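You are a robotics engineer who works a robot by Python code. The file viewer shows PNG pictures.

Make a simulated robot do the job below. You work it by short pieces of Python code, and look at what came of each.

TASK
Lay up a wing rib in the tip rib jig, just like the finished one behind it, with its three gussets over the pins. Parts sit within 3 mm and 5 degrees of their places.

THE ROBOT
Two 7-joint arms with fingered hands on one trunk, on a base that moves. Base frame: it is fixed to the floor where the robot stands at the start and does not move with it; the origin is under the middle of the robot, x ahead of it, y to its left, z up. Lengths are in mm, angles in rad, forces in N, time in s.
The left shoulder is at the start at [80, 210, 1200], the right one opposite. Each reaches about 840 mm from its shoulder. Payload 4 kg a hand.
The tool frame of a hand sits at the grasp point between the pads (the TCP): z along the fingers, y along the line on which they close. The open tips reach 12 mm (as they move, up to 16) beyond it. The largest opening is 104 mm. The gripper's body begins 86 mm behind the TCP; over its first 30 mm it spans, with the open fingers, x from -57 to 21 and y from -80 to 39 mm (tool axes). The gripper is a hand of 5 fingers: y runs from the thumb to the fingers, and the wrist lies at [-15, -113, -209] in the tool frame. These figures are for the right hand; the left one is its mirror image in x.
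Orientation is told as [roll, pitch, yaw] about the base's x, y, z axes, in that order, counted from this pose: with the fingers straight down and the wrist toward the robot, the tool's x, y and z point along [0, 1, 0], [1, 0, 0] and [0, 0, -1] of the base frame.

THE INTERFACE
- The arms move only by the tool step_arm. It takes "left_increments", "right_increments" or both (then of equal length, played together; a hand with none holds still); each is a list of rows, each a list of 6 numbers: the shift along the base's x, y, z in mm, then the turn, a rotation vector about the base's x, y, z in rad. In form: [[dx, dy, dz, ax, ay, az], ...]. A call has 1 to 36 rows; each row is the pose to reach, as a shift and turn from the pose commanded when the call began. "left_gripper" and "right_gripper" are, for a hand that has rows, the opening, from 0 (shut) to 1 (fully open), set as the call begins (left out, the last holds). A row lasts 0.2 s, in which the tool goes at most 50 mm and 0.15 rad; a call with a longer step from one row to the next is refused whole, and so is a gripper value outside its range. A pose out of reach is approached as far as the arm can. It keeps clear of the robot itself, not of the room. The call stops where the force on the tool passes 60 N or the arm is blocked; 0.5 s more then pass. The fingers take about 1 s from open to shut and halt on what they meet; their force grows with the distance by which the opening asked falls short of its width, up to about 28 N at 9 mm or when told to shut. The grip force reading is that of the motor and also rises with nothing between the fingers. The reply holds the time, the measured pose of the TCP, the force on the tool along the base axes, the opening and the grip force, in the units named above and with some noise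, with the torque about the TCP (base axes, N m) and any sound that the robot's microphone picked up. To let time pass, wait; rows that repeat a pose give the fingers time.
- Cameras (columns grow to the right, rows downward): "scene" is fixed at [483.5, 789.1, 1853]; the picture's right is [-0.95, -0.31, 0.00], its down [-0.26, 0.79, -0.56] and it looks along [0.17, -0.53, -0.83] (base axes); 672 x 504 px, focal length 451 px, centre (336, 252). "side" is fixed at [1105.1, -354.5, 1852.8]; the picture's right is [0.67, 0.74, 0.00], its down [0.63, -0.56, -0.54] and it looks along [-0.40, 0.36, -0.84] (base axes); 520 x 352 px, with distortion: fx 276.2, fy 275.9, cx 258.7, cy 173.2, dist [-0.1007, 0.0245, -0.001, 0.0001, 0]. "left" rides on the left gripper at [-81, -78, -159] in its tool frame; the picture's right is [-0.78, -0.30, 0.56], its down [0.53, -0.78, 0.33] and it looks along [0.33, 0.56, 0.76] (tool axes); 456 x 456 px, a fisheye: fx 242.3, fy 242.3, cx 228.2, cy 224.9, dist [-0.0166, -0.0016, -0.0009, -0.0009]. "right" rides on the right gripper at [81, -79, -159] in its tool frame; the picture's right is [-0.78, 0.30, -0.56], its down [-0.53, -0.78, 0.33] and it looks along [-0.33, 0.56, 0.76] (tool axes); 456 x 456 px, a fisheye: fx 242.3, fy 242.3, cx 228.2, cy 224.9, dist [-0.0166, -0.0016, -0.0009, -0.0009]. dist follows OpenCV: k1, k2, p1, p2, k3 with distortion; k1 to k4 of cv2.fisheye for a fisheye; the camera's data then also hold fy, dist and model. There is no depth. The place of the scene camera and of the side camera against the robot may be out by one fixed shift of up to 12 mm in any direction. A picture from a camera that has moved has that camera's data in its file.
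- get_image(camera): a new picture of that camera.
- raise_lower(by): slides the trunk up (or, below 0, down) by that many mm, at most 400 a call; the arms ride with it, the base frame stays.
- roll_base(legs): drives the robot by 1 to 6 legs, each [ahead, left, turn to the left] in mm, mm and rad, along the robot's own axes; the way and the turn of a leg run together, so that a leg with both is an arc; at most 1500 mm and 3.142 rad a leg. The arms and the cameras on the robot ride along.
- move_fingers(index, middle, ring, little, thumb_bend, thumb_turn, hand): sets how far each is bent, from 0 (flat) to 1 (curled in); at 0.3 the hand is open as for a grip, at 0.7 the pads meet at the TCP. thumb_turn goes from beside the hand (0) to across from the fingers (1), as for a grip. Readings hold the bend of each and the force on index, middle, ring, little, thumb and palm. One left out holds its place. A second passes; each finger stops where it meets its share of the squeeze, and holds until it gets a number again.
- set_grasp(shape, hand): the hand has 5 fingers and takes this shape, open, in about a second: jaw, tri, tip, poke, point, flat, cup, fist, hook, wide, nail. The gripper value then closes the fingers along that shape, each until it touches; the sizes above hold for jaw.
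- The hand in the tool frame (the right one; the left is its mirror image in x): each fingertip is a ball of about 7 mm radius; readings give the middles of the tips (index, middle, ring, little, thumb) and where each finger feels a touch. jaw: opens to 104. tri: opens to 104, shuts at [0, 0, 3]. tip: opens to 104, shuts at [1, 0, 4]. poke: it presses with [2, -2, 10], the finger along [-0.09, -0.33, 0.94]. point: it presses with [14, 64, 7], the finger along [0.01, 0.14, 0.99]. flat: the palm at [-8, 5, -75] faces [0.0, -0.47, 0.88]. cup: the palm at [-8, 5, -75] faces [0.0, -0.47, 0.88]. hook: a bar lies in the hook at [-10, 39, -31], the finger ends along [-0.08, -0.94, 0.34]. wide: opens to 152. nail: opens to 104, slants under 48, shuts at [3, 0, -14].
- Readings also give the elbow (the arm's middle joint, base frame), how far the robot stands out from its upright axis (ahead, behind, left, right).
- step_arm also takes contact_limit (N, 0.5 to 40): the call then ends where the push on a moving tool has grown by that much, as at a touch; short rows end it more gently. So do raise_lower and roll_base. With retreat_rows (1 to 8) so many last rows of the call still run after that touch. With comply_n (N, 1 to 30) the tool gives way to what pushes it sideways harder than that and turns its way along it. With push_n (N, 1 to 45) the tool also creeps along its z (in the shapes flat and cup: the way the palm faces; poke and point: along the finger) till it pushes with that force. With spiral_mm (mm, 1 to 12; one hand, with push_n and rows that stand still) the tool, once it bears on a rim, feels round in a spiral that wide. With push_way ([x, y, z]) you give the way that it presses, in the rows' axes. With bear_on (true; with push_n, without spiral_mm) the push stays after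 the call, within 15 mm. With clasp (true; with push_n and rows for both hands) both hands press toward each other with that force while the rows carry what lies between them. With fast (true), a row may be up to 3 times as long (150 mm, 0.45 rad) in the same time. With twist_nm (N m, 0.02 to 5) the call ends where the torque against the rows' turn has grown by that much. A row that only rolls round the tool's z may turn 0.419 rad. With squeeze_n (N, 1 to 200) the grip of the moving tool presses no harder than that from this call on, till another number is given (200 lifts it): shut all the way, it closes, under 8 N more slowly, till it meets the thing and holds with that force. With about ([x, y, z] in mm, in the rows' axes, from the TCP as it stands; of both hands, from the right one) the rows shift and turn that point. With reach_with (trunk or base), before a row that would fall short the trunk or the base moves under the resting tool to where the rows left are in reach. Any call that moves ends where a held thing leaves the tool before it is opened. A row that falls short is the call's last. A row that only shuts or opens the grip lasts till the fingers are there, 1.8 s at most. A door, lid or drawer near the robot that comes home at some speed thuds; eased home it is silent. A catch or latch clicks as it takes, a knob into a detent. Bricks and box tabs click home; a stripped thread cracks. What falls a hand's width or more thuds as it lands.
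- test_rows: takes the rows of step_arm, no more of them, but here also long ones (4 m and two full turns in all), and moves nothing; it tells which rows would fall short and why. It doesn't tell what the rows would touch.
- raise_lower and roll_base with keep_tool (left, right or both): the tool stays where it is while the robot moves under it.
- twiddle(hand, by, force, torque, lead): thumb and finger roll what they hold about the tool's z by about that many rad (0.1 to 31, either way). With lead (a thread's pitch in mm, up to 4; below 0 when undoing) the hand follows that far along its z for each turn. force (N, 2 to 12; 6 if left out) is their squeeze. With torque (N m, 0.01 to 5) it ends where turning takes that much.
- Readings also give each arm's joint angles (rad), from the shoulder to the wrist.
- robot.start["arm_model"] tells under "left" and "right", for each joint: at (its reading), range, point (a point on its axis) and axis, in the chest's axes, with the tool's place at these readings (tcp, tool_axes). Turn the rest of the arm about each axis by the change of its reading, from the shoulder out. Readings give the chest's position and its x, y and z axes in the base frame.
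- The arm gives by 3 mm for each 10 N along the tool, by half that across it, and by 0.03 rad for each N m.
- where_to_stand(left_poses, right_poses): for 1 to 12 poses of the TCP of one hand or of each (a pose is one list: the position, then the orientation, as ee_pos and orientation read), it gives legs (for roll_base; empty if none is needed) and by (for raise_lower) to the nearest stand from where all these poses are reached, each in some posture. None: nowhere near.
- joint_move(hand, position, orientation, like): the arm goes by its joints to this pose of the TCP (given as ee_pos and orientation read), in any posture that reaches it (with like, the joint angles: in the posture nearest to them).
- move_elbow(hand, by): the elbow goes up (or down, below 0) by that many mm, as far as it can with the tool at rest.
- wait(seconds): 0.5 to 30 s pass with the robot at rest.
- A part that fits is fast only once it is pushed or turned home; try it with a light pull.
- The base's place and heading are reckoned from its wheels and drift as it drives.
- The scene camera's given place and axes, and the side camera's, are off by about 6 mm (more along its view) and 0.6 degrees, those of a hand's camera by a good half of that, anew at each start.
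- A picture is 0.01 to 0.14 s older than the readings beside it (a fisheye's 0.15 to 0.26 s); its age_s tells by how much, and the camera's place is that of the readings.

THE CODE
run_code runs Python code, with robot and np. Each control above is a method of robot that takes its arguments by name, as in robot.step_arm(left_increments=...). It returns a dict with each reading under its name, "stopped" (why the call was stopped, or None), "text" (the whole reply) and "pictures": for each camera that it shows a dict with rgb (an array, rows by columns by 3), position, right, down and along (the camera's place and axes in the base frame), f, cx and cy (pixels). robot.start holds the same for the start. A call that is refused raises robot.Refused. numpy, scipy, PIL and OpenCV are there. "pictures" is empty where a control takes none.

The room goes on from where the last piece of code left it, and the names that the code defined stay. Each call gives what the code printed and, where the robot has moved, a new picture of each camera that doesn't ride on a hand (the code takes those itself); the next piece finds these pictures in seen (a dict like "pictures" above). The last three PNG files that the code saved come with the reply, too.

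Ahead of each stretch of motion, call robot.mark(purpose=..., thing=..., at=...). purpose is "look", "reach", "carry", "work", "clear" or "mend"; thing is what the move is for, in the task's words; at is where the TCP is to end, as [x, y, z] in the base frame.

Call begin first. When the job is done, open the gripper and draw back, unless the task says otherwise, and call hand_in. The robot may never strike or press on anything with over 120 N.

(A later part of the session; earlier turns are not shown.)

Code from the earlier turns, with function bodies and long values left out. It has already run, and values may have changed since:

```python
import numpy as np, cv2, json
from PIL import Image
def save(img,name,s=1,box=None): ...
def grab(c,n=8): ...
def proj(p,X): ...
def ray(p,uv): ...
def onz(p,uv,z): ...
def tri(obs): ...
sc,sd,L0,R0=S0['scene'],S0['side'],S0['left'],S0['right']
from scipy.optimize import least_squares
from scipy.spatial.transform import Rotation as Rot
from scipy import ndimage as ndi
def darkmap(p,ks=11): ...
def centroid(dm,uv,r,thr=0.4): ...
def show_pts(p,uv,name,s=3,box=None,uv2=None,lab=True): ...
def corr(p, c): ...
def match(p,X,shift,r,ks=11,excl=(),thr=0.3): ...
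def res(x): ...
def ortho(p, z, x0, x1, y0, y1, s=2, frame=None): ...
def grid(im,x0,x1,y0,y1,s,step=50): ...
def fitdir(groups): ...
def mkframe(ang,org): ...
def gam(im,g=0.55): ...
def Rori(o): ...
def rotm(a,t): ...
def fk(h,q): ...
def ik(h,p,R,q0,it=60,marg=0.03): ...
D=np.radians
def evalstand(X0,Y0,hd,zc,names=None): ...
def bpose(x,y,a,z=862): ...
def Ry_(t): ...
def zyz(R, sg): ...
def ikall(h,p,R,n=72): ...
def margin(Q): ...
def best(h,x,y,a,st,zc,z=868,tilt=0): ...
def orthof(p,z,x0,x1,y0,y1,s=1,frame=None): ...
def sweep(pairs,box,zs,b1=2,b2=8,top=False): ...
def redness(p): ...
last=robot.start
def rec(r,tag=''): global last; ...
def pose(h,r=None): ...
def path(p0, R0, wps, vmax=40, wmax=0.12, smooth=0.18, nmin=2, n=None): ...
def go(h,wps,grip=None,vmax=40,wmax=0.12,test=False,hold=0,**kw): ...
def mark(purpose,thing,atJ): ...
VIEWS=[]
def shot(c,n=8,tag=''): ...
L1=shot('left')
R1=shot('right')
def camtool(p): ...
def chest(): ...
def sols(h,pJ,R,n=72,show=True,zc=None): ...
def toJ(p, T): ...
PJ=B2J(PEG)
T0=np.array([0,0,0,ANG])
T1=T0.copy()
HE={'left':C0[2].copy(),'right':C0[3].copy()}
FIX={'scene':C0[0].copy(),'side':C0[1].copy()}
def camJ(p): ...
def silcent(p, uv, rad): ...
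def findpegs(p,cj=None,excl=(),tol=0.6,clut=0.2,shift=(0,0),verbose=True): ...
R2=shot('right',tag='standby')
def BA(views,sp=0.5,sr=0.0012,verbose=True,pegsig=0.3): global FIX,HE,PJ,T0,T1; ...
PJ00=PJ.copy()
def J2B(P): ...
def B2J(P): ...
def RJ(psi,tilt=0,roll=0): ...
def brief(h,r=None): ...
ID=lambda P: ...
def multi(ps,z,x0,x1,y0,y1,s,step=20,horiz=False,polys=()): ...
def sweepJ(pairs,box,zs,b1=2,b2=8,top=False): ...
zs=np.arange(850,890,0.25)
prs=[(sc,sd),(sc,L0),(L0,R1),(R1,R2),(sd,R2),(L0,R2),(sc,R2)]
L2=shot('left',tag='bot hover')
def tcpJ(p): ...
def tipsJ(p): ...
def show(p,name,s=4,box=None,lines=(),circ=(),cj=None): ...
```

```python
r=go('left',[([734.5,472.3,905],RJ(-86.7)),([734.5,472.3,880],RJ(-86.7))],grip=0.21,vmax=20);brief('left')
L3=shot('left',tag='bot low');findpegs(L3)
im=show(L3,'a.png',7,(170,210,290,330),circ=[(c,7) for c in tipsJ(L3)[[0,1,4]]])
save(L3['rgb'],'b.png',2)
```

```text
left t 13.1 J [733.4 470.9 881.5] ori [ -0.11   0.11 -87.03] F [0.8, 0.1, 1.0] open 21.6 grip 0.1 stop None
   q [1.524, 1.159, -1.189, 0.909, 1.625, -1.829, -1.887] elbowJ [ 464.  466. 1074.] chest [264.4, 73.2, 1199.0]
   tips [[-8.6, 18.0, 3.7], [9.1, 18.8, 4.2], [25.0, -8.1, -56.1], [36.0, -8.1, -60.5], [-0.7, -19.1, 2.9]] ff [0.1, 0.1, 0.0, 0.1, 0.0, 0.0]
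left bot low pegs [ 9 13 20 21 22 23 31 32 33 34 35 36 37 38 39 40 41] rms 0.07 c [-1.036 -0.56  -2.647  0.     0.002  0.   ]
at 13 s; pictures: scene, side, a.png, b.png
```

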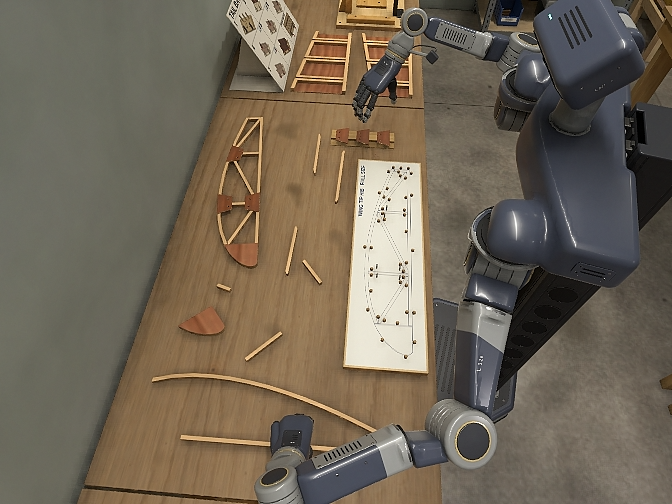

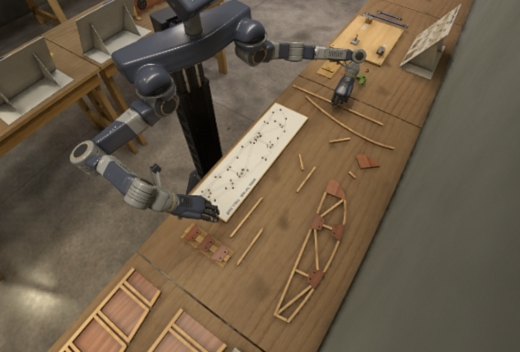

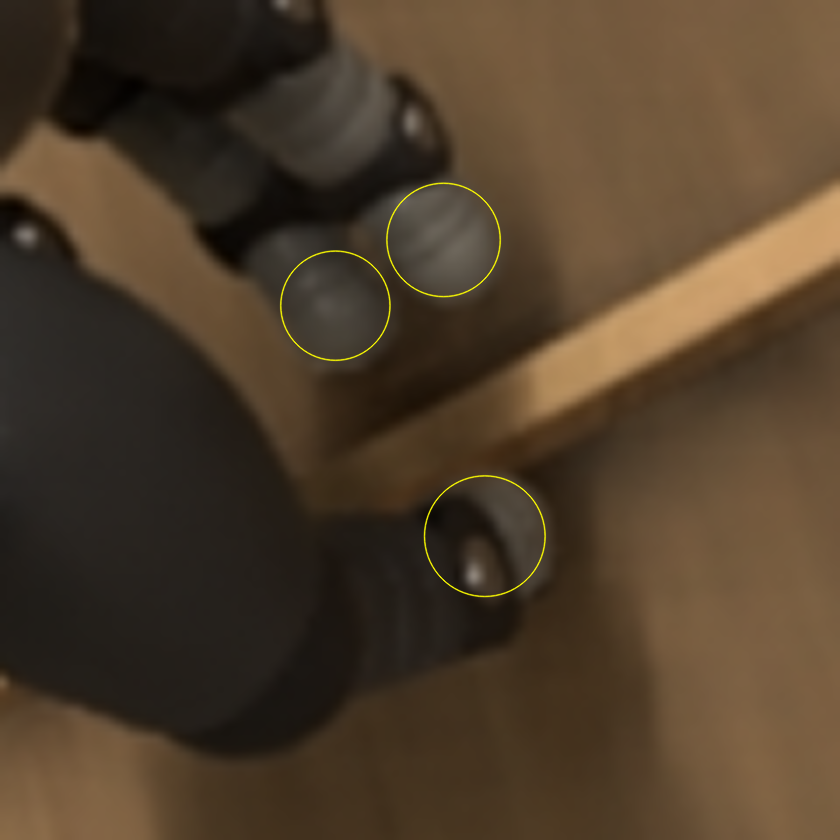

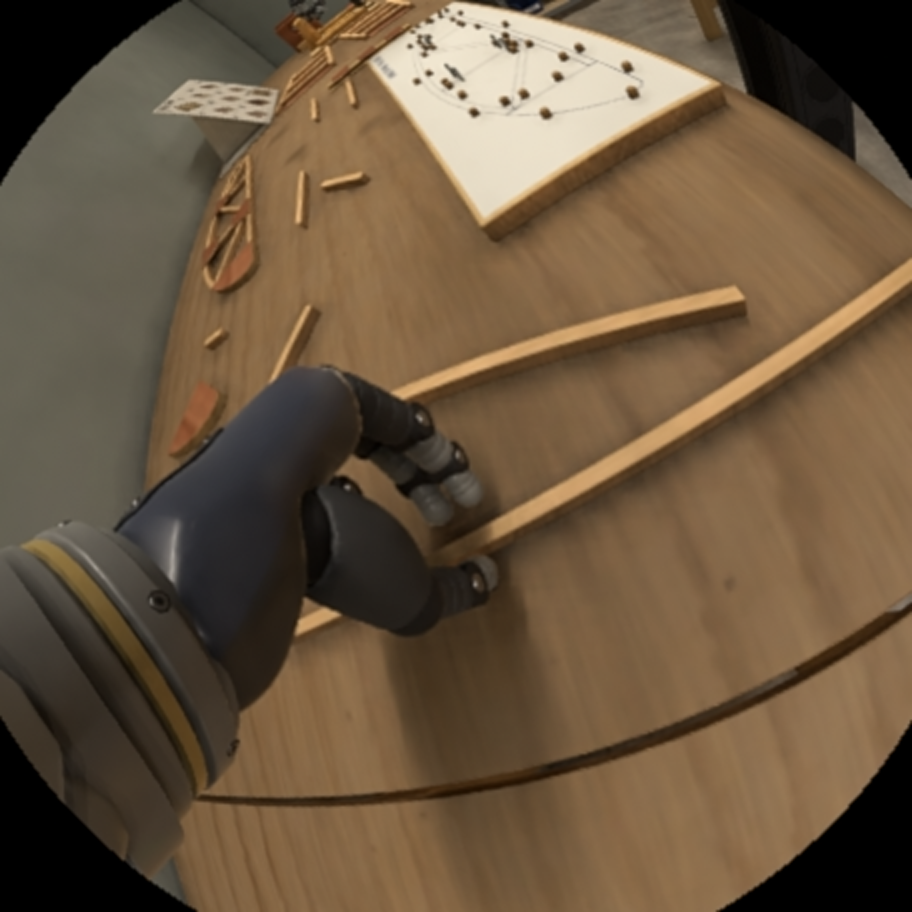

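```python
E=[];Cc=[];Oo=[];Ca=[];Qq=[]
for i in range(5):
    r=rec(robot.wait(seconds=0.5));p=robot.get_image(camera='left')['pictures']['left']
    E.append(r['left_ee_pos']);Oo.append(r['left_orientation']);Cc.append(p['position']);Ca.append(p['along']);Qq.append(r['left_joint angles'])
    print(r['left_ee_pos'],r['left_orientation'],p['position'],p['along']*1000,r['left_joint angles'],r['left_wrist_force'],r['chest position'])
print(L3['read']['left_ee_pos'],L3['position'],L3['along']*1000)
L3b=grab('left',8)
print(cv2.phaseCorrelate(L3['f32'][10:130,180:400,2].astype(np.float64),L3b['f32'][10:130,180:400,2].astype(np.float64)))
```

```text
[594.9, 625.0, 880.8] [0.001, 0.003, -1.27] [ 494.2  675.  1039.6] [ 482.5 -430.7 -762.8] [1.524, 1.161, -1.189, 0.909, 1.625, -1.829, -1.887] [-0.4, 0.4, 0.4] [264.4, 73.2, 1199.0]
[594.9, 625.0, 880.9] [0.001, 0.003, -1.27] [ 494.2  675.  1039.7] [ 482.5 -430.6 -762.8] [1.524, 1.161, -1.189, 0.909, 1.625, -1.829, -1.887] [0.3, -0.6, -0.5] [264.4, 73.2, 1199.0]
[594.9, 625.0, 880.8] [0.001, 0.003, -1.27] [ 494.2  675.  1039.6] [ 482.5 -430.6 -762.8] [1.524, 1.161, -1.189, 0.909, 1.625, -1.829, -1.887] [-0.1, 0.0, 0.4] [264.4, 73.2, 1199.0]
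[594.9, 625.0, 880.8] [0.001, 0.003, -1.27] [ 494.2  675.  1039.6] [ 482.5 -430.7 -762.8] [1.524, 1.161, -1.189, 0.909, 1.625, -1.829, -1.887] [-0.7, -0.1, 0.0] [264.4, 73.2, 1199.0]
[594.9, 625.0, 880.8] [0.001, 0.003, -1.27] [ 494.2  675.  1039.6] [ 482.5 -430.7 -762.8] [1.524, 1.161, -1.189, 0.909, 1.625, -1.829, -1.887] [0.4, 0.6, -0.2] [264.4, 73.2, 1199.0]
[594.8, 624.8, 880.5] [ 494.1  675.  1039.2] [ 482.5 -431.3 -762.5]
((-0.4425087595609085, -1.2307642689963458), 0.8921819060648656)
at 16 s; pictures: scene, side
```

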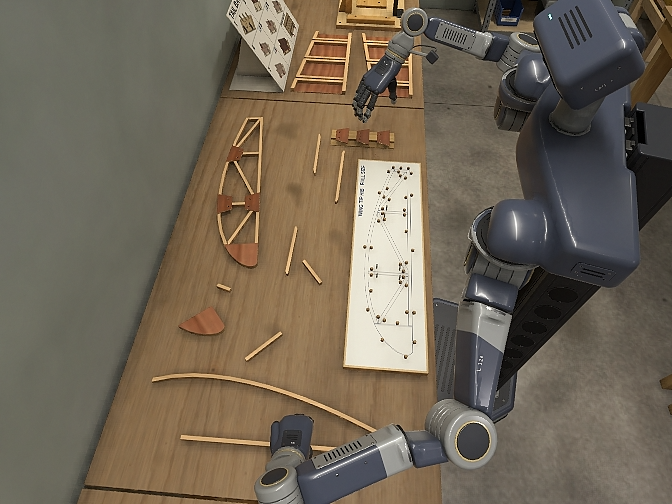

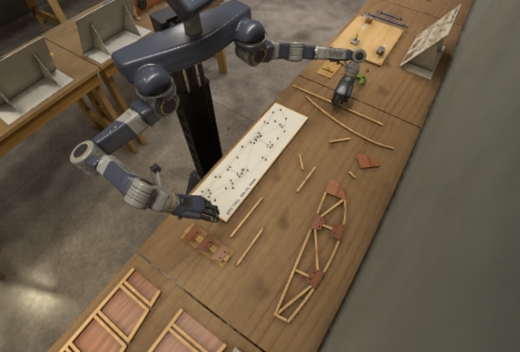

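```python
for p in (L1,R1,R2,L2,L3): p['lag']=True
L3b=shot('left',tag='bot low settled');findpegs(L3b)
R2b=shot('right',tag='standby settled');findpegs(R2b)
print(cv2.phaseCorrelate(R2['f32'][10:250,20:200,2].astype(np.float64),R2b['f32'][10:250,20:200,2].astype(np.float64)),R2['position'],R2b['position'])
for p in VIEWS: print(p['cam'],p.get('tag'),camtool(p)[0],Rot.from_matrix(camtool(p)[1]).as_rotvec())
def BA(views,sp=0.4,sr=0.001,verbose=True,pegsig=0.3):
    global PJ,T0,T1,HE,FIX
    hv=[p for p in views if p['cam'] in HE and 'uv' in p and np.isfinite(p['uv'][:,0]).sum()>=3]
    P00=PJ00
    def unpack(x):
        return x[0:4],x[4:8],x[8:14],x[14:20],x[20:26],x[26:32],x[32],x[33:117].reshape(42,2),x[117:].reshape(-1,6)
    def res(x):
        t0,t1,hl,hr,cs,cd,s,dp,dv=unpack(x);he={'left':hl,'right':hr}
        X=P00.copy();ctr=P00[:,:2].mean(0);X[:,:2]=ctr+(P00[:,:2]-ctr)*(1+s)+dp
        r=[]
        for p,c in ((sc,cs),(sd,cd)):
            ok=np.isfinite(p['uv'][:,0]);r.append(((proj(toJ(corr(p,c),t0),X[ok])-p['uv'][ok])/0.2).ravel())
        for p,d in zip(hv,dv):
            ok=np.isfinite(p['uv'][:,0]);q=corr(toJ(corr(p,he[p['cam']]),t0 if p.get('stand')==0 else t1),d);k=8 if p.get('lag') else 1
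            r.append(((proj(q,X[ok])-p['uv'][ok])/0.15).ravel());r.append(d[:3]/sp/k);r.append(d[3:]/sr/k**.5)
        r+=[cs[:3]/np.array([7,7,10]),cs[3:]/0.007,cd[:3]/np.array([7,7,10]),cd[3:]/0.007,hl[:3]/2.5,hl[3:]/0.004,hr[:3]/2.5,hr[3:]/0.004,(t1-t0)/np.array([4,4,0.3,0.006]),dp.ravel()/pegsig,[s/0.03]]
        return np.concatenate(r),X
    x0=np.r_[T0,T1,HE['left'],HE['right'],FIX['scene'],FIX['side'],0.005,np.zeros(84),np.zeros(6*len(hv))]
    s=least_squares(lambda x:res(x)[0],x0,loss='soft_l1',x_scale='jac',max_nfev=25)
    t0,t1,hl,hr,cs,cd,sc_,dp,dv=unpack(s.x)
    T0,T1=t0.copy(),t1.copy();HE={'left':hl.copy(),'right':hr.copy()};FIX={'scene':cs.copy(),'side':cd.copy()};PJ=res(s.x)[1]
    for p,d in zip(hv,dv):
        p.pop('J',None);p['J']=corr(camJ(p),d)
    if verbose:
        sg=np.sqrt(np.diag(np.linalg.inv(s.jac.T@s.jac)))
        print('cost',s.cost,'T0',T0,'T1',T1,'+-',sg[4:8]);print('HE',HE);print('FIX',FIX);print('scale',sc_,'+-',sg[32])
        for p,d in zip(hv,dv): print(p['cam'],p.get('tag'),d[:3].round(2),(d[3:]*1000).round(1),np.sqrt(np.nanmean((proj(p['J'],PJ)-p['uv'])**2)).round(2))
BA(VIEWS)
brief('left')
im=show(L3b,'a.png',7,(170,210,290,330),circ=[(c,7) for c in tipsJ(L3b)[[0,1,4]]])
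save(multi((sc,L2,L3b),872.5,640,800,430,510,5,10,True),'b.png')
```

```text
left bot low settled pegs [ 9 13 20 21 22 23 31 32 33 34 35 36 37 38 39 40 41] rms 0.07 c [ 0.989  0.663 -0.004  0.001  0.002  0.   ]
right standby settled pegs [ 0  1  2  3  4  5  6  7  8  9 10 11 12 13 15 16 18 19 20 21 22 23 24 32 33 34 35 39] rms 0.09 c [-0.547 -0.172 -0.655 -0.002  0.003 -0.002]
((0.13092744148971747, -0.34005338593644296), 1.0014425953805233) [ 582.6 -286.6 1168. ] [ 582.8 -286.5 1167.6]
left None [ -81.839  -79.8   -159.077] [-0.673 -0.671 -2.504]
right None [  83.824  -78.758 -158.674] [-0.673  0.672  2.508]
left  [ -82.042  -79.604 -158.577] [-0.674 -0.671 -2.505]
right  [  84.96   -80.238 -159.345] [-0.676  0.669  2.507]
right standby [  82.77   -78.036 -158.889] [-0.676  0.673  2.506]
left bot hover [ -82.987  -77.865 -158.491] [-0.669 -0.673 -2.508]
left bot low [ -81.855  -77.855 -158.381] [-0.676 -0.671 -2.508]
left bot low settled [ -81.206  -78.067 -158.648] [-0.672 -0.673 -2.507]
right standby settled [  82.853  -78.666 -157.487] [-0.676  0.672  2.505]
cost 73.14980746368178 T0 [-2.241 -5.191 -1.221  0.239] T1 [-1.536 -9.266 -1.221  0.243] +- [0.808 2.016 2.847 0.003]
HE {'left': array([ 0.753,  0.242, -4.774, -0.004,  0.003,  0.005]), 'right': array([ 4.45 ,  2.135,  2.582, -0.008,  0.002, -0.005])}
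FIX {'scene': array([ 1.269, -1.669, 10.017,  0.002,  0.006, -0.005]), 'side': array([-2.925,  5.436, -0.551, -0.004, -0.   ,  0.004])}
scale 0.004056557486055862 +- 0.0022107387927913173
left None [0.02 0.01 0.1 ] [-0.8 -0.4 -0.5] 0.07
right None [ 0.07  0.01 -0.09] [-0.1 -0.3  0.7] 0.08
left  [ 1.75 -0.21 -1.03] [-0.4  0.3 -0.4] 0.06
right  [0.66 0.98 2.17] [ 2.6 -1.5  0.5] 0.08
right standby [ 0.03 -0.04  0.19] [ 0.1  0.9 -1.4] 0.05
left bot hover [-1.62  0.25 -0.75] [-0.  -0.4  2.7] 0.05
left bot low [-2.05 -0.75 -2.51] [ 0.2  1.2 -0.4] 0.06
left bot low settled [ 0.03  0.01 -0.1 ] [0.5 0.4 0.6] 0.06
right standby settled [-0.02  0.02  0.11] [-0.4  0.5 -0.8] 0.08
left t 15.6 J [731.7 471.8 882. ] ori [  0.06   0.17 -86.71] F [0.4, 0.6, -0.2] open 21.8 grip 0.0 stop None
   q [1.524, 1.161, -1.189, 0.909, 1.625, -1.829, -1.887] elbowJ [ 462.  466. 1074.] chest [264.4, 73.2, 1199.0]
   tips [[-8.6, 18.0, 3.7], [9.1, 18.8, 4.2], [25.0, -8.1, -56.1], [36.0, -8.1, -60.5], [-0.7, -19.1, 2.9]] ff [0.0, 0.0, 0.1, 0.0, 0.0, 0.1]
at 16 s; pictures: a.png, b.png
```

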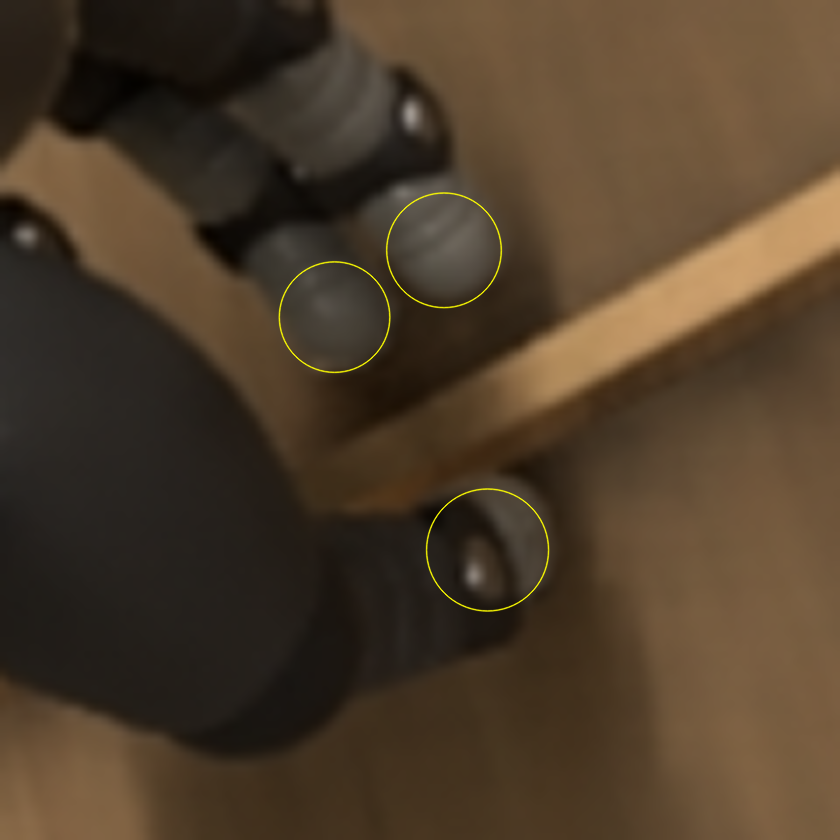

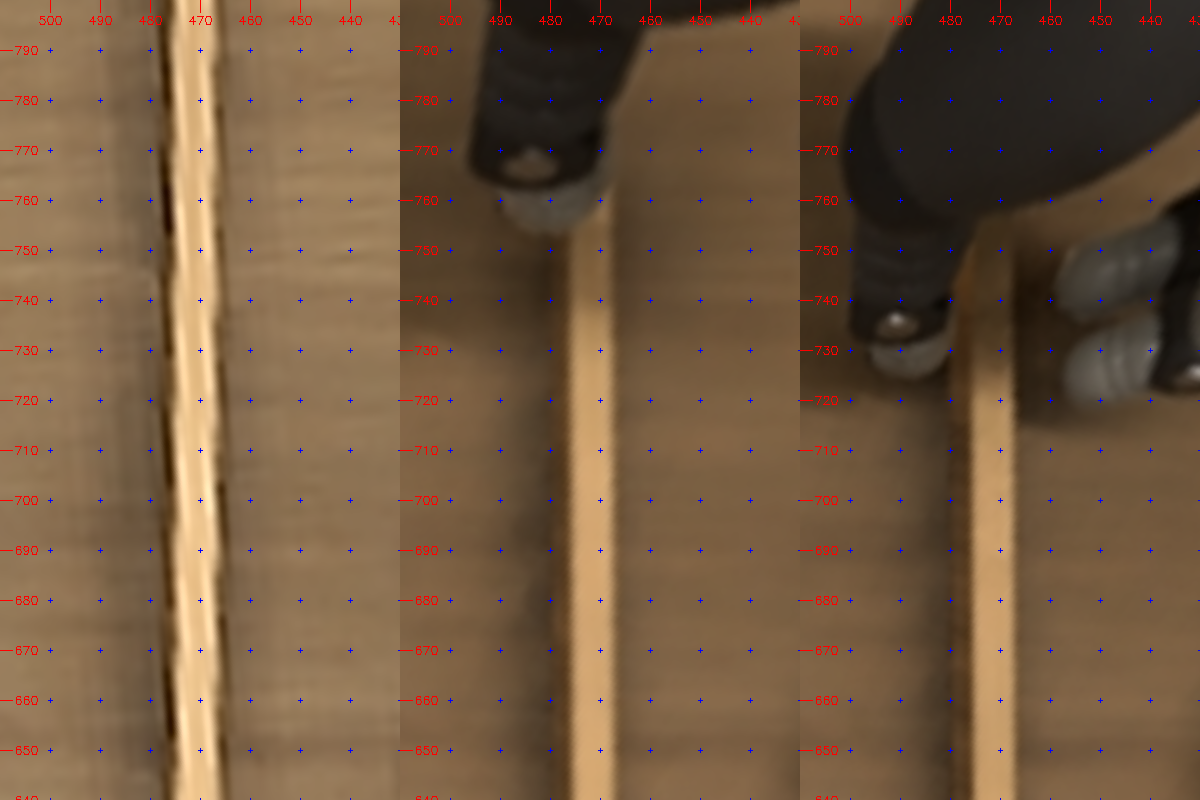

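```python
def rel(h,dJ,n=1,rot=(0,0,0),grip=None,hold=0,**kw):
    d=Rot.from_euler('z',T1[3]).apply(np.asarray(dJ,float));rv=Rot.from_euler('z',T1[3]).apply(np.asarray(rot,float))
    rows=[np.r_[d,rv]*(i+1)/n for i in range(n)];rows+=[rows[-1]]*hold
    a={h+'_increments':np.round(rows,4).tolist()}
    if grip is not None: a[h+'_gripper']=float(grip)
    return rec(robot.step_arm(**a,**kw))
r=rel('left',[0.8,0,-17],11,contact_limit=2.0);brief('left');print(r['text'][:600])
```

```text
left t 17.7 J [730.  472.2 872.9] ori [  0.     0.17 -86.71] F [-0.3, 0.3, -0.2] open 21.8 grip 0.1 stop stopped in row 8 (left hand): the force on the tool changed by as much as was asked; the commanded pose now lies on the row's line, as far along as the tool got
   q [1.52, 1.147, -1.19, 0.897, 1.613, -1.82, -1.902] elbowJ [ 461.  466. 1073.] chest [264.4, 73.3, 1199.0]
   tips [[-8.6, 18.0, 3.7], [9.1, 18.8, 4.2], [25.0, -8.1, -56.1], [36.0, -8.1, -60.5], [-0.7, -19.1, 2.9]] ff [0.0, 0.0, 0.0, 0.0, 0.1, 0.1]
time_s: 17.7
left_ee_pos: [593.2, 624.9, 871.7]
left_orientation: [0.0, 0.003, -1.27]
left_wrist_force: [-0.3, 0.3, -0.2]
left_ft_torque: [-0.02, -0.03, 0.03]
left_opening: 21.8
left_grasp_force: 0.1
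left_shape: tri
left_bend: [0.61, 0.62, 0.95, 0.96, 0.62, 1.0]
left_finger forces: [0.0, 0.0, 0.0, 0.0, 0.1, 0.1]
left_fingertips: [[-8.6, 18.0, 3.7], [9.1, 18.8, 4.2], [25.0, -8.1, -56.1], [36.0, -8.1, -60.5], [-0.7, -19.1, 2.9]]
left_joint angles: [1.52, 1.147, -1.19, 0.897, 1.613, -1.82, -1.902]
left_elbow: [333.9, 554.2, 1071.6]
right_ee_pos: [694.1, -262.6, 1009.8]
right_orientation: [0.0, 0.
at 18 s; pictures: scene, side
```

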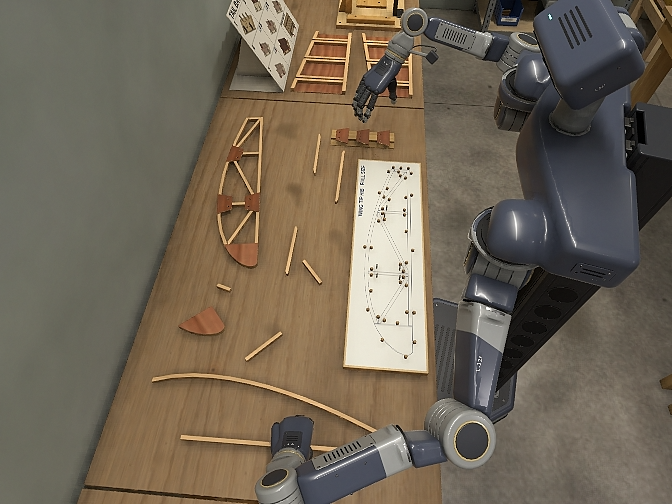

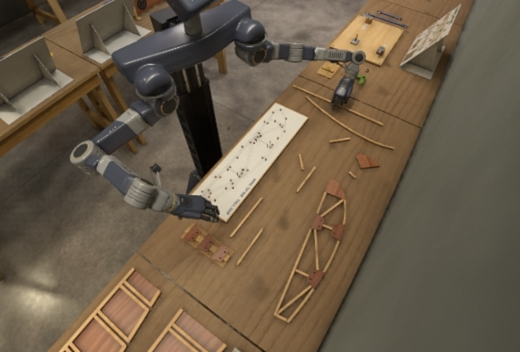

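```python
L4=shot('left',tag='bot touch');findpegs(L4)
print(camtool(L4)[0],L4['position'],L4['age_s'])
im=show(L4,'a.png',7,(170,210,290,330),circ=[(c,7) for c in tipsJ(L4)[[0,1,4]]])
print(tipsJ(L4))
```

```text
left bot touch pegs [ 9 20 21 22 31 32 33 34 35 36 37 38 39 40 41] rms 0.06 c [-0.509 -0.833  0.523 -0.001  0.     0.001]
[ -79.833  -78.956 -159.664] [ 493.7  676.2 1031.6] 0.251
[[722.477 453.704 869.167]
 [740.194 453.923 868.665]
 [754.535 481.51  929.045]
 [765.517 482.128 933.445]
 [728.235 491.194 870.078]]
at 18 s; pictures: a.png
```

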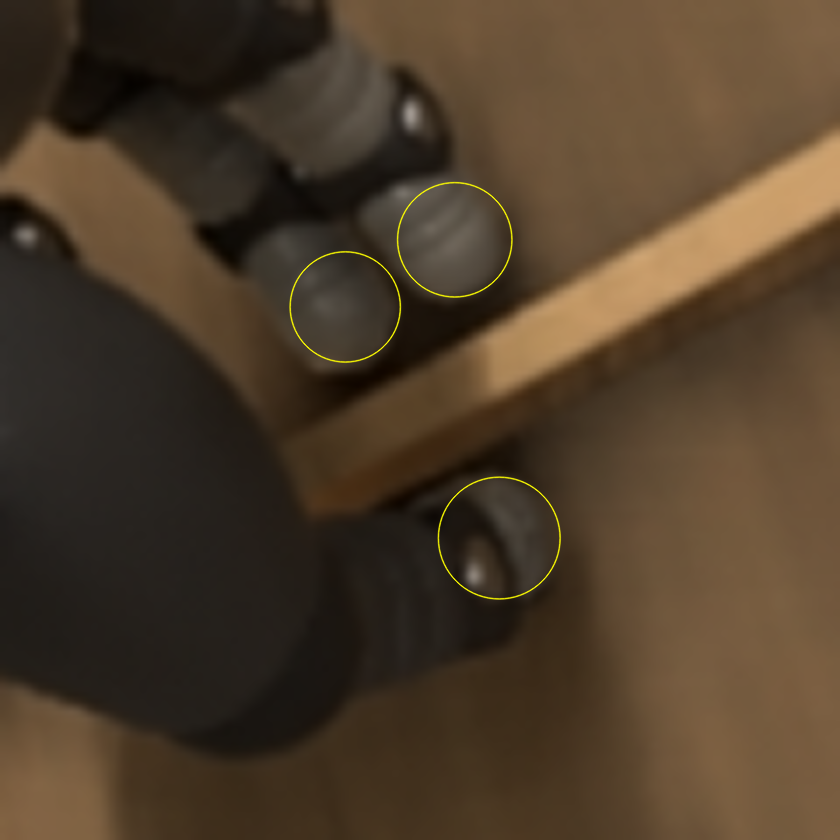

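```python
ZT=860.0;ZP=878.4;ZS=872.3
def handmask(p):
    f=cv2.GaussianBlur(p['f32'].astype(np.float32),(0,0),1)
    wood=((f[:,:,0]-f[:,:,2])/(f[:,:,0]+1)>0.3)&(f[:,:,0]>70)
    return cv2.erode(wood.astype(np.uint8),np.ones((9,9),np.uint8))
def hp(p,a=1.0,b=4):
    g=np.log(p['f32'].astype(np.float32).mean(2)+5);return cv2.GaussianBlur(g,(0,0),a)-cv2.GaussianBlur(g,(0,0),b)
def samp(im,uv): return ndi.map_coordinates(im,[uv[:,1],uv[:,0]],order=1,mode='nearest')
def align(pa,ca,pb,cb,box,z):
    A,B=hp(pa),hp(pb);ma,mb=handmask(pa),handmask(pb)
    yy,xx=np.mgrid[6:450:2,6:450:2];uv=np.c_[xx.ravel(),yy.ravel()].astype(float)
    X=onz(ca,uv,z);ok=(ray(ca,uv)[:,2]<-0.4)&(X[:,0]>box[0])&(X[:,0]<box[1])&(X[:,1]>box[2])&(X[:,1]<box[3])&(samp(ma,uv)>0)
    big=cv2.dilate((np.abs(A)>0.07).astype(np.uint8),np.ones((13,13),np.uint8));ok&=samp(big,uv)==0
    X,uv=X[ok],uv[ok];ub=proj(cb,X);ok=(samp(mb,ub)>0)&(ub.min(1)>6)&(ub.max(1)<450);X,uv=X[ok],uv[ok];a=samp(A,uv)
    f=lambda c:(samp(B,proj(corr(cb,c),X))-a)/0.003
    s=least_squares(f,np.zeros(6),loss='soft_l1',x_scale=[1,1,1,.004,.004,.004],diff_step=None)
    print('n',len(X),'rms',np.sqrt(np.mean(f(np.zeros(6))**2)).round(2),np.sqrt(np.mean(s.fun**2)).round(2),s.x[:3].round(2),(s.x[3:]*1000).round(1))
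    return corr(cb,s.x)
ca=toJ(corr(L3b,HE['left']),T1);cb=toJ(corr(L4,HE['left']),T1)
c2=align(L3b,ca,L4,cb,(470,1000,310,560),ZT)
print('cam reading',cb['position']-ca['position'],'seen',c2['position']-ca['position'],'ee',tcpJ(L4)[0]-tcpJ(L3b)[0])
```

```text
n 10099 rms 1.85 1.59 [-0.6  -1.13  0.87] [-1.8  0.8 -0. ]
cam reading [-0.19   1.285 -7.995] seen [ 0.046 -0.25  -7.963] ee [-1.674  0.313 -9.1  ]
at 18 s; pictures: none, as the robot has not moved
```

```python
r=rel('left',[0,0,-1.5],1,hold=2);brief('left');print([l for l in r['text'].split('\n') if 'mean' in l or 'touch' in l])
```

```text
left t 18.5 J [730.5 472.3 872.4] ori [  0.06   0.23 -86.71] F [-0.2, 0.9, 3.8] open 21.8 grip 0.1 stop None
   q [1.517, 1.147, -1.19, 0.894, 1.609, -1.817, -1.904] elbowJ [ 462.  467. 1071.] chest [264.2, 72.8, 1199.0]
   tips [[-8.6, 18.0, 3.7], [9.1, 18.8, 4.2], [25.0, -8.1, -56.1], [36.0, -8.1, -60.5], [-0.7, -19.1, 2.9]] ff [0.4, 0.0, 0.0, 0.1, 3.2, 0.0]
['left_mean force: [-0.18, 0.06, 3.54]', 'left_touch: [[-6.9, 18.5, 12.2], -, -, -, [-3.7, -22.3, 12.1]]', 'right_mean force: [-0.02, 0.06, 0.01]']
at 19 s; pictures: scene, side
```

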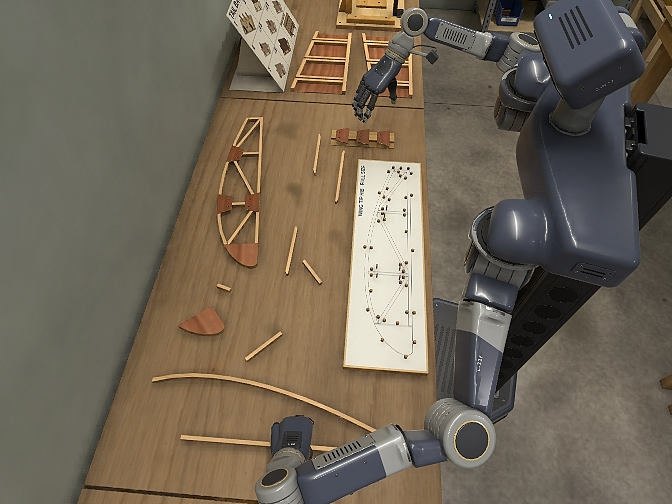

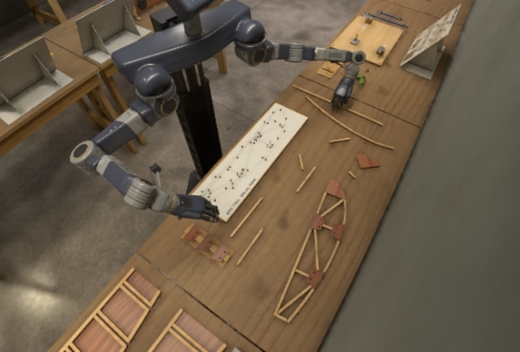

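```python
def touch(h): print([l for l in last['text'].split('\n') if l.startswith(h) and ('mean' in l or 'touch' in l or 'torque' in l)],[l for l in last['text'].split('\n') if 'sound' in l or 'hear' in l])
r=rel('left',[0,0,1.5],1,hold=4,grip=0.0,squeeze_n=9);brief('left');touch('left')
L5=shot('left',tag='bot gripped');findpegs(L5)
save(L5['rgb'],'a.png',7,(170,210,290,330));save(L5['rgb'],'b.png',2)
```

```text
left t 20.0 J [730.4 472.6 872.6] ori [  0.06   0.17 -86.71] F [0.7, 1.1, 1.2] open 3.2 grip 9.7 stop None
   q [1.518, 1.147, -1.189, 0.894, 1.611, -1.819, -1.904] elbowJ [ 462.  467. 1071.] chest [264.3, 73.2, 1199.0]
   tips [[-8.9, 7.8, 4.1], [7.8, 7.3, 3.6], [25.1, -7.0, -59.2], [35.6, -7.9, -64.5], [0.2, -10.0, 3.1]] ff [5.3, 4.8, 0.0, 0.0, 10.4, 0.0]
['left_mean force: [-0.55, 0.64, 2.58]', 'left_ft_torque: [0.01, -0.02, -0.01]', 'left_touch: [[-8.0, 3.5, 5.3], [7.5, 2.9, 2.9], -, -, [-1.0, -6.3, 4.1]]'] []
left bot gripped pegs [ 9 20 21 22 31 32 33 34 35 36 37 38 39 40 41] rms 0.05 c [-0.627 -1.218 -0.133 -0.001  0.     0.   ]
at 20 s; pictures: scene, side, a.png, b.png
```

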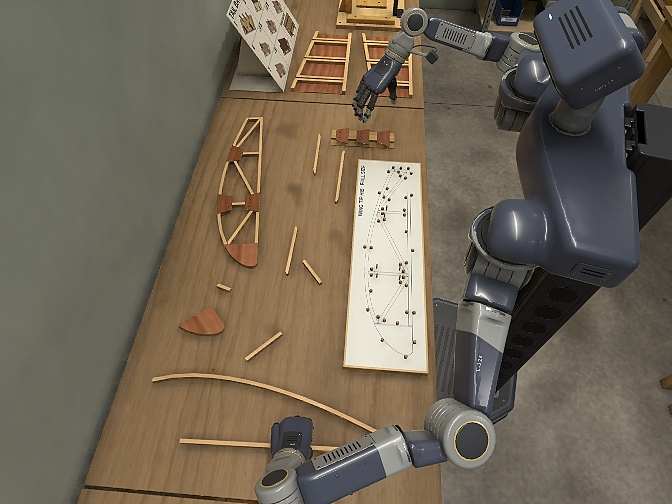

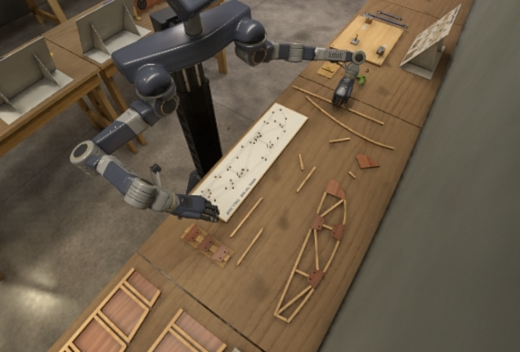

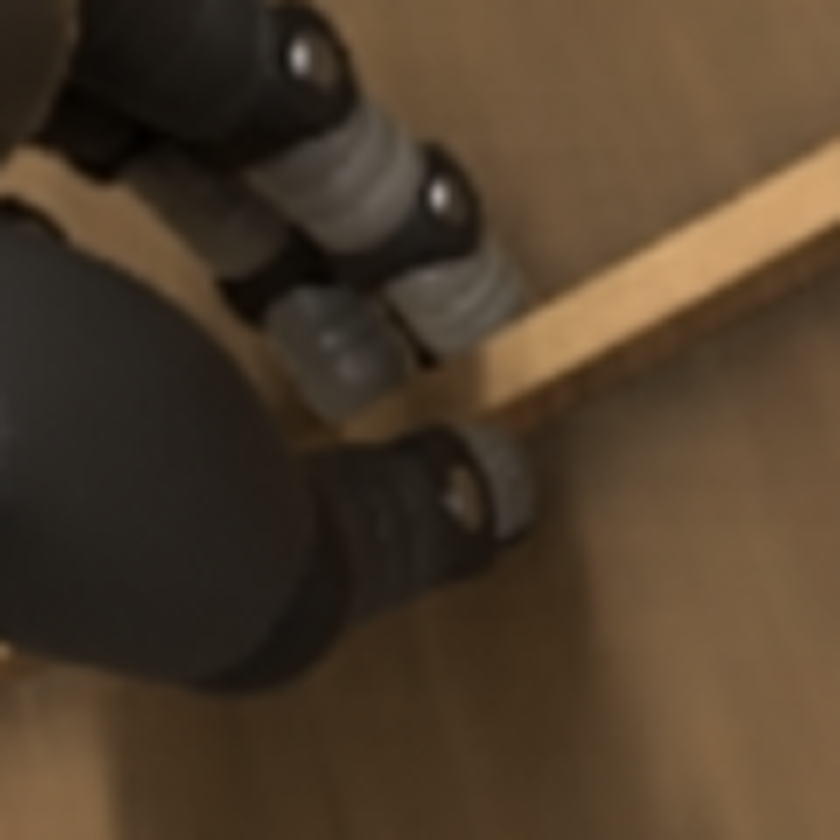

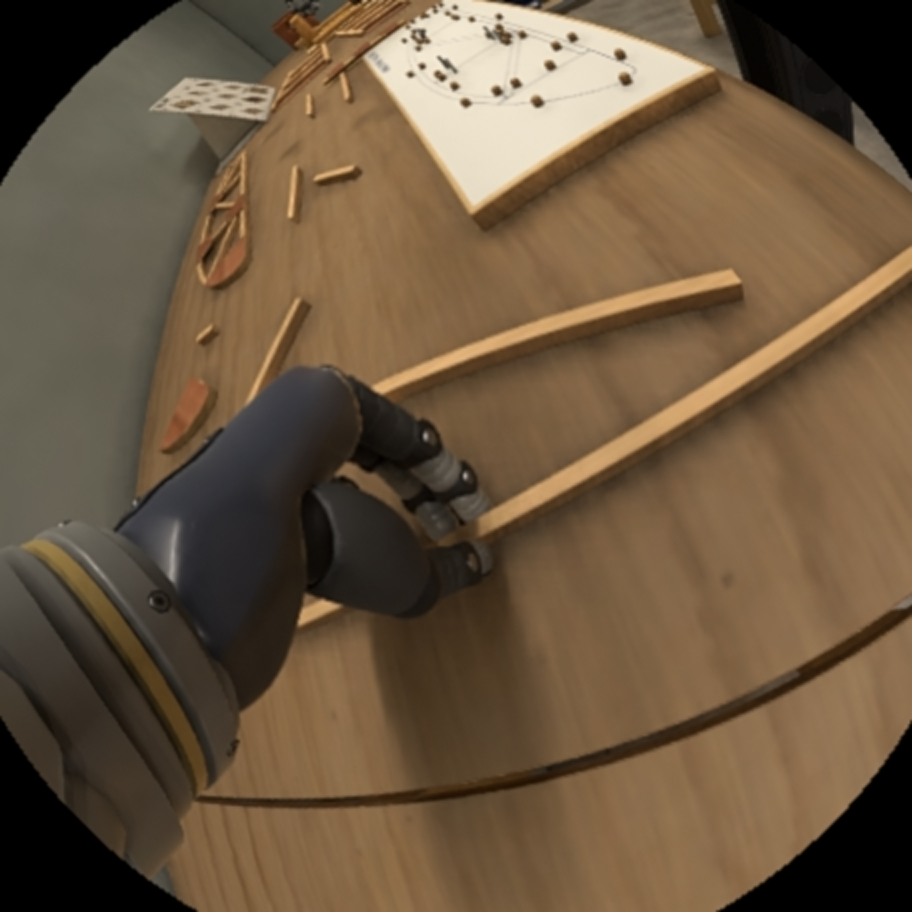

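```python
for i,p_ in enumerate(PJ): print(i,p_[:2].round(2),end='; ')
print()
wp=[([730.4,472.6,940],RJ(-86.7),20),([540,-30,945],RJ(-5)),([513,-61,915],RJ(1.4),25)]
go('left',wp,test=True,wmax=0.1)
_=sols('left',[513,-61,891],RJ(1.4),36)
```

```text
0 [ 558.56 -317.11]; 1 [ 536.14 -317.15]; 2 [ 514.21 -317.18]; 3 [ 572.58 -299.25]; 4 [ 543.05 -300.77]; 5 [ 505.99 -298.08]; 6 [ 538.03 -285.38]; 7 [ 523.24 -277.45]; 8 [ 575.73 -231.81]; 9 [ 597.61 -214.13]; 10 [ 584.17 -199.1 ]; 11 [ 569.49 -191.38]; 12 [ 522.29 -203.09]; 13 [ 506.01 -213.1 ]; 14 [ 586.91 -156.41]; 15 [ 586.85 -139.95]; 16 [ 526.78 -156.16]; 17 [ 526.75 -139.98]; 18 [ 596.72 -112.6 ]; 19 [ 581.61 -119.64]; 20 [522.4  -83.19]; 21 [630.56 -23.47]; 22 [613.99 -22.95]; 23 [505.99 -23.34]; 24 [522.5   16.19]; 25 [537.85  22.71]; 26 [610.53  43.34]; 27 [610.47  59.94]; 28 [530.73  43.19]; 29 [530.57  60.05]; 30 [537.89  74.89]; 31 [523.27  82.98]; 32 [610.22 105.86]; 33 [615.42 157.6 ]; 34 [590.82 174.53]; 35 [575.97 182.16]; 36 [522.49 156.44]; 37 [505.9 156.4]; 38 [545.15 186.91]; 39 [579.56 231.45]; 40 [505.96 231.36]; 41 [526.14 267.59]; 
22 left hand would fall short: row 14, 15, 16, 17, 18, 19, 20, 21, 22 (row 14: joint 1, 6 at its end (1 is at the shoulder); short by 38.0 mm and 0.105 rad; another posture of the arm reaches the last pose; with reach_with the robot looks for a place from which the rows are in reach)
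left fingertips at the last pose, as now bent (base frame): [[522.0, 49.0, 910.0], [518.0, 66.0, 910.0], [499.0, 78.0, 973.0], [495.0, 89.0, 979.0], [502.0, 53.0, 911.0]]
[-0.28  1.4  -1.92  2.08 -2.18  1.94 -0.48] [ 670.   70. 1155.] 0.06
[-0.33  1.54 -2.    2.08 -2.07  1.81 -0.39] [ 664.   52. 1198.] 0.19
[-0.4   1.67 -2.09  2.08 -1.97  1.68 -0.33] [ 651.   36. 1240.] 0.33
[-0.48  1.8  -2.19  2.08 -1.88  1.54 -0.28] [ 630.   20. 1279.] 0.36
[-0.58  1.92 -2.31  2.08 -1.8   1.39 -0.24] [ 602.    6. 1314.] 0.25
[-0.7   2.02 -2.44  2.08 -1.71  1.24 -0.21] [ 568.   -5. 1344.] 0.12
[-0.28  1.4  -1.92  2.08  0.96 -1.94  2.66] [ 670.   70. 1155.] 0.06
[-0.33  1.54 -2.    2.08  1.07 -1.81  2.75] [ 664.   52. 1198.] 0.19
[-0.4   1.67 -2.09  2.08  1.17 -1.68  2.81] [ 651.   36. 1240.] 0.19
[-0.48  1.8  -2.19  2.08  1.26 -1.54  2.87] [ 630.   20. 1279.] 0.14
[-0.58  1.92 -2.31  2.08  1.35 -1.39  2.91] [ 602.    6. 1314.] 0.1
[-0.7   2.02 -2.44  2.08  1.43 -1.24  2.93] [ 568.   -5. 1344.] 0.07
[ 0.61 -0.62 -1.64  2.08  1.92  1.61 -2.31] [233. 156. 955.] 0.4
[ 0.64 -0.47 -1.76  2.08  2.02  1.75 -2.25] [272. 166. 931.] 0.26
[ 0.75 -0.33 -1.95  2.08  2.13  1.88 -2.17] [315. 172. 914.] 0.13
[ 0.64 -1.07 -1.39  2.08  1.67  1.17 -2.41] [ 150.  115. 1060.] 0.08
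[ 0.61 -0.92 -1.47  2.08  1.76  1.32 -2.39] [ 171.  131. 1021.] 0.23
[ 0.6  -0.77 -1.55  2.08  1.84  1.47 -2.35] [199. 145. 985.] 0.38
[ 0.61 -0.62 -1.64  2.08 -1.22 -1.61  0.83] [233. 156. 955.] 0.4
[ 0.64 -0.47 -1.76  2.08 -1.12 -1.75  0.89] [272. 166. 931.] 0.26
[ 0.75 -0.33 -1.95  2.08 -1.02 -1.88  0.97] [315. 172. 914.] 0.13
[ 0.64 -1.07 -1.39  2.08 -1.47 -1.17  0.73] [ 150.  115. 1060.] 0.08
[ 0.61 -0.92 -1.47  2.08 -1.39 -1.32  0.75] [ 171.  131. 1021.] 0.23
[ 0.6  -0.77 -1.55  2.08 -1.3  -1.47  0.79] [199. 145. 985.] 0.38
at 20 s; pictures: scene, side
```

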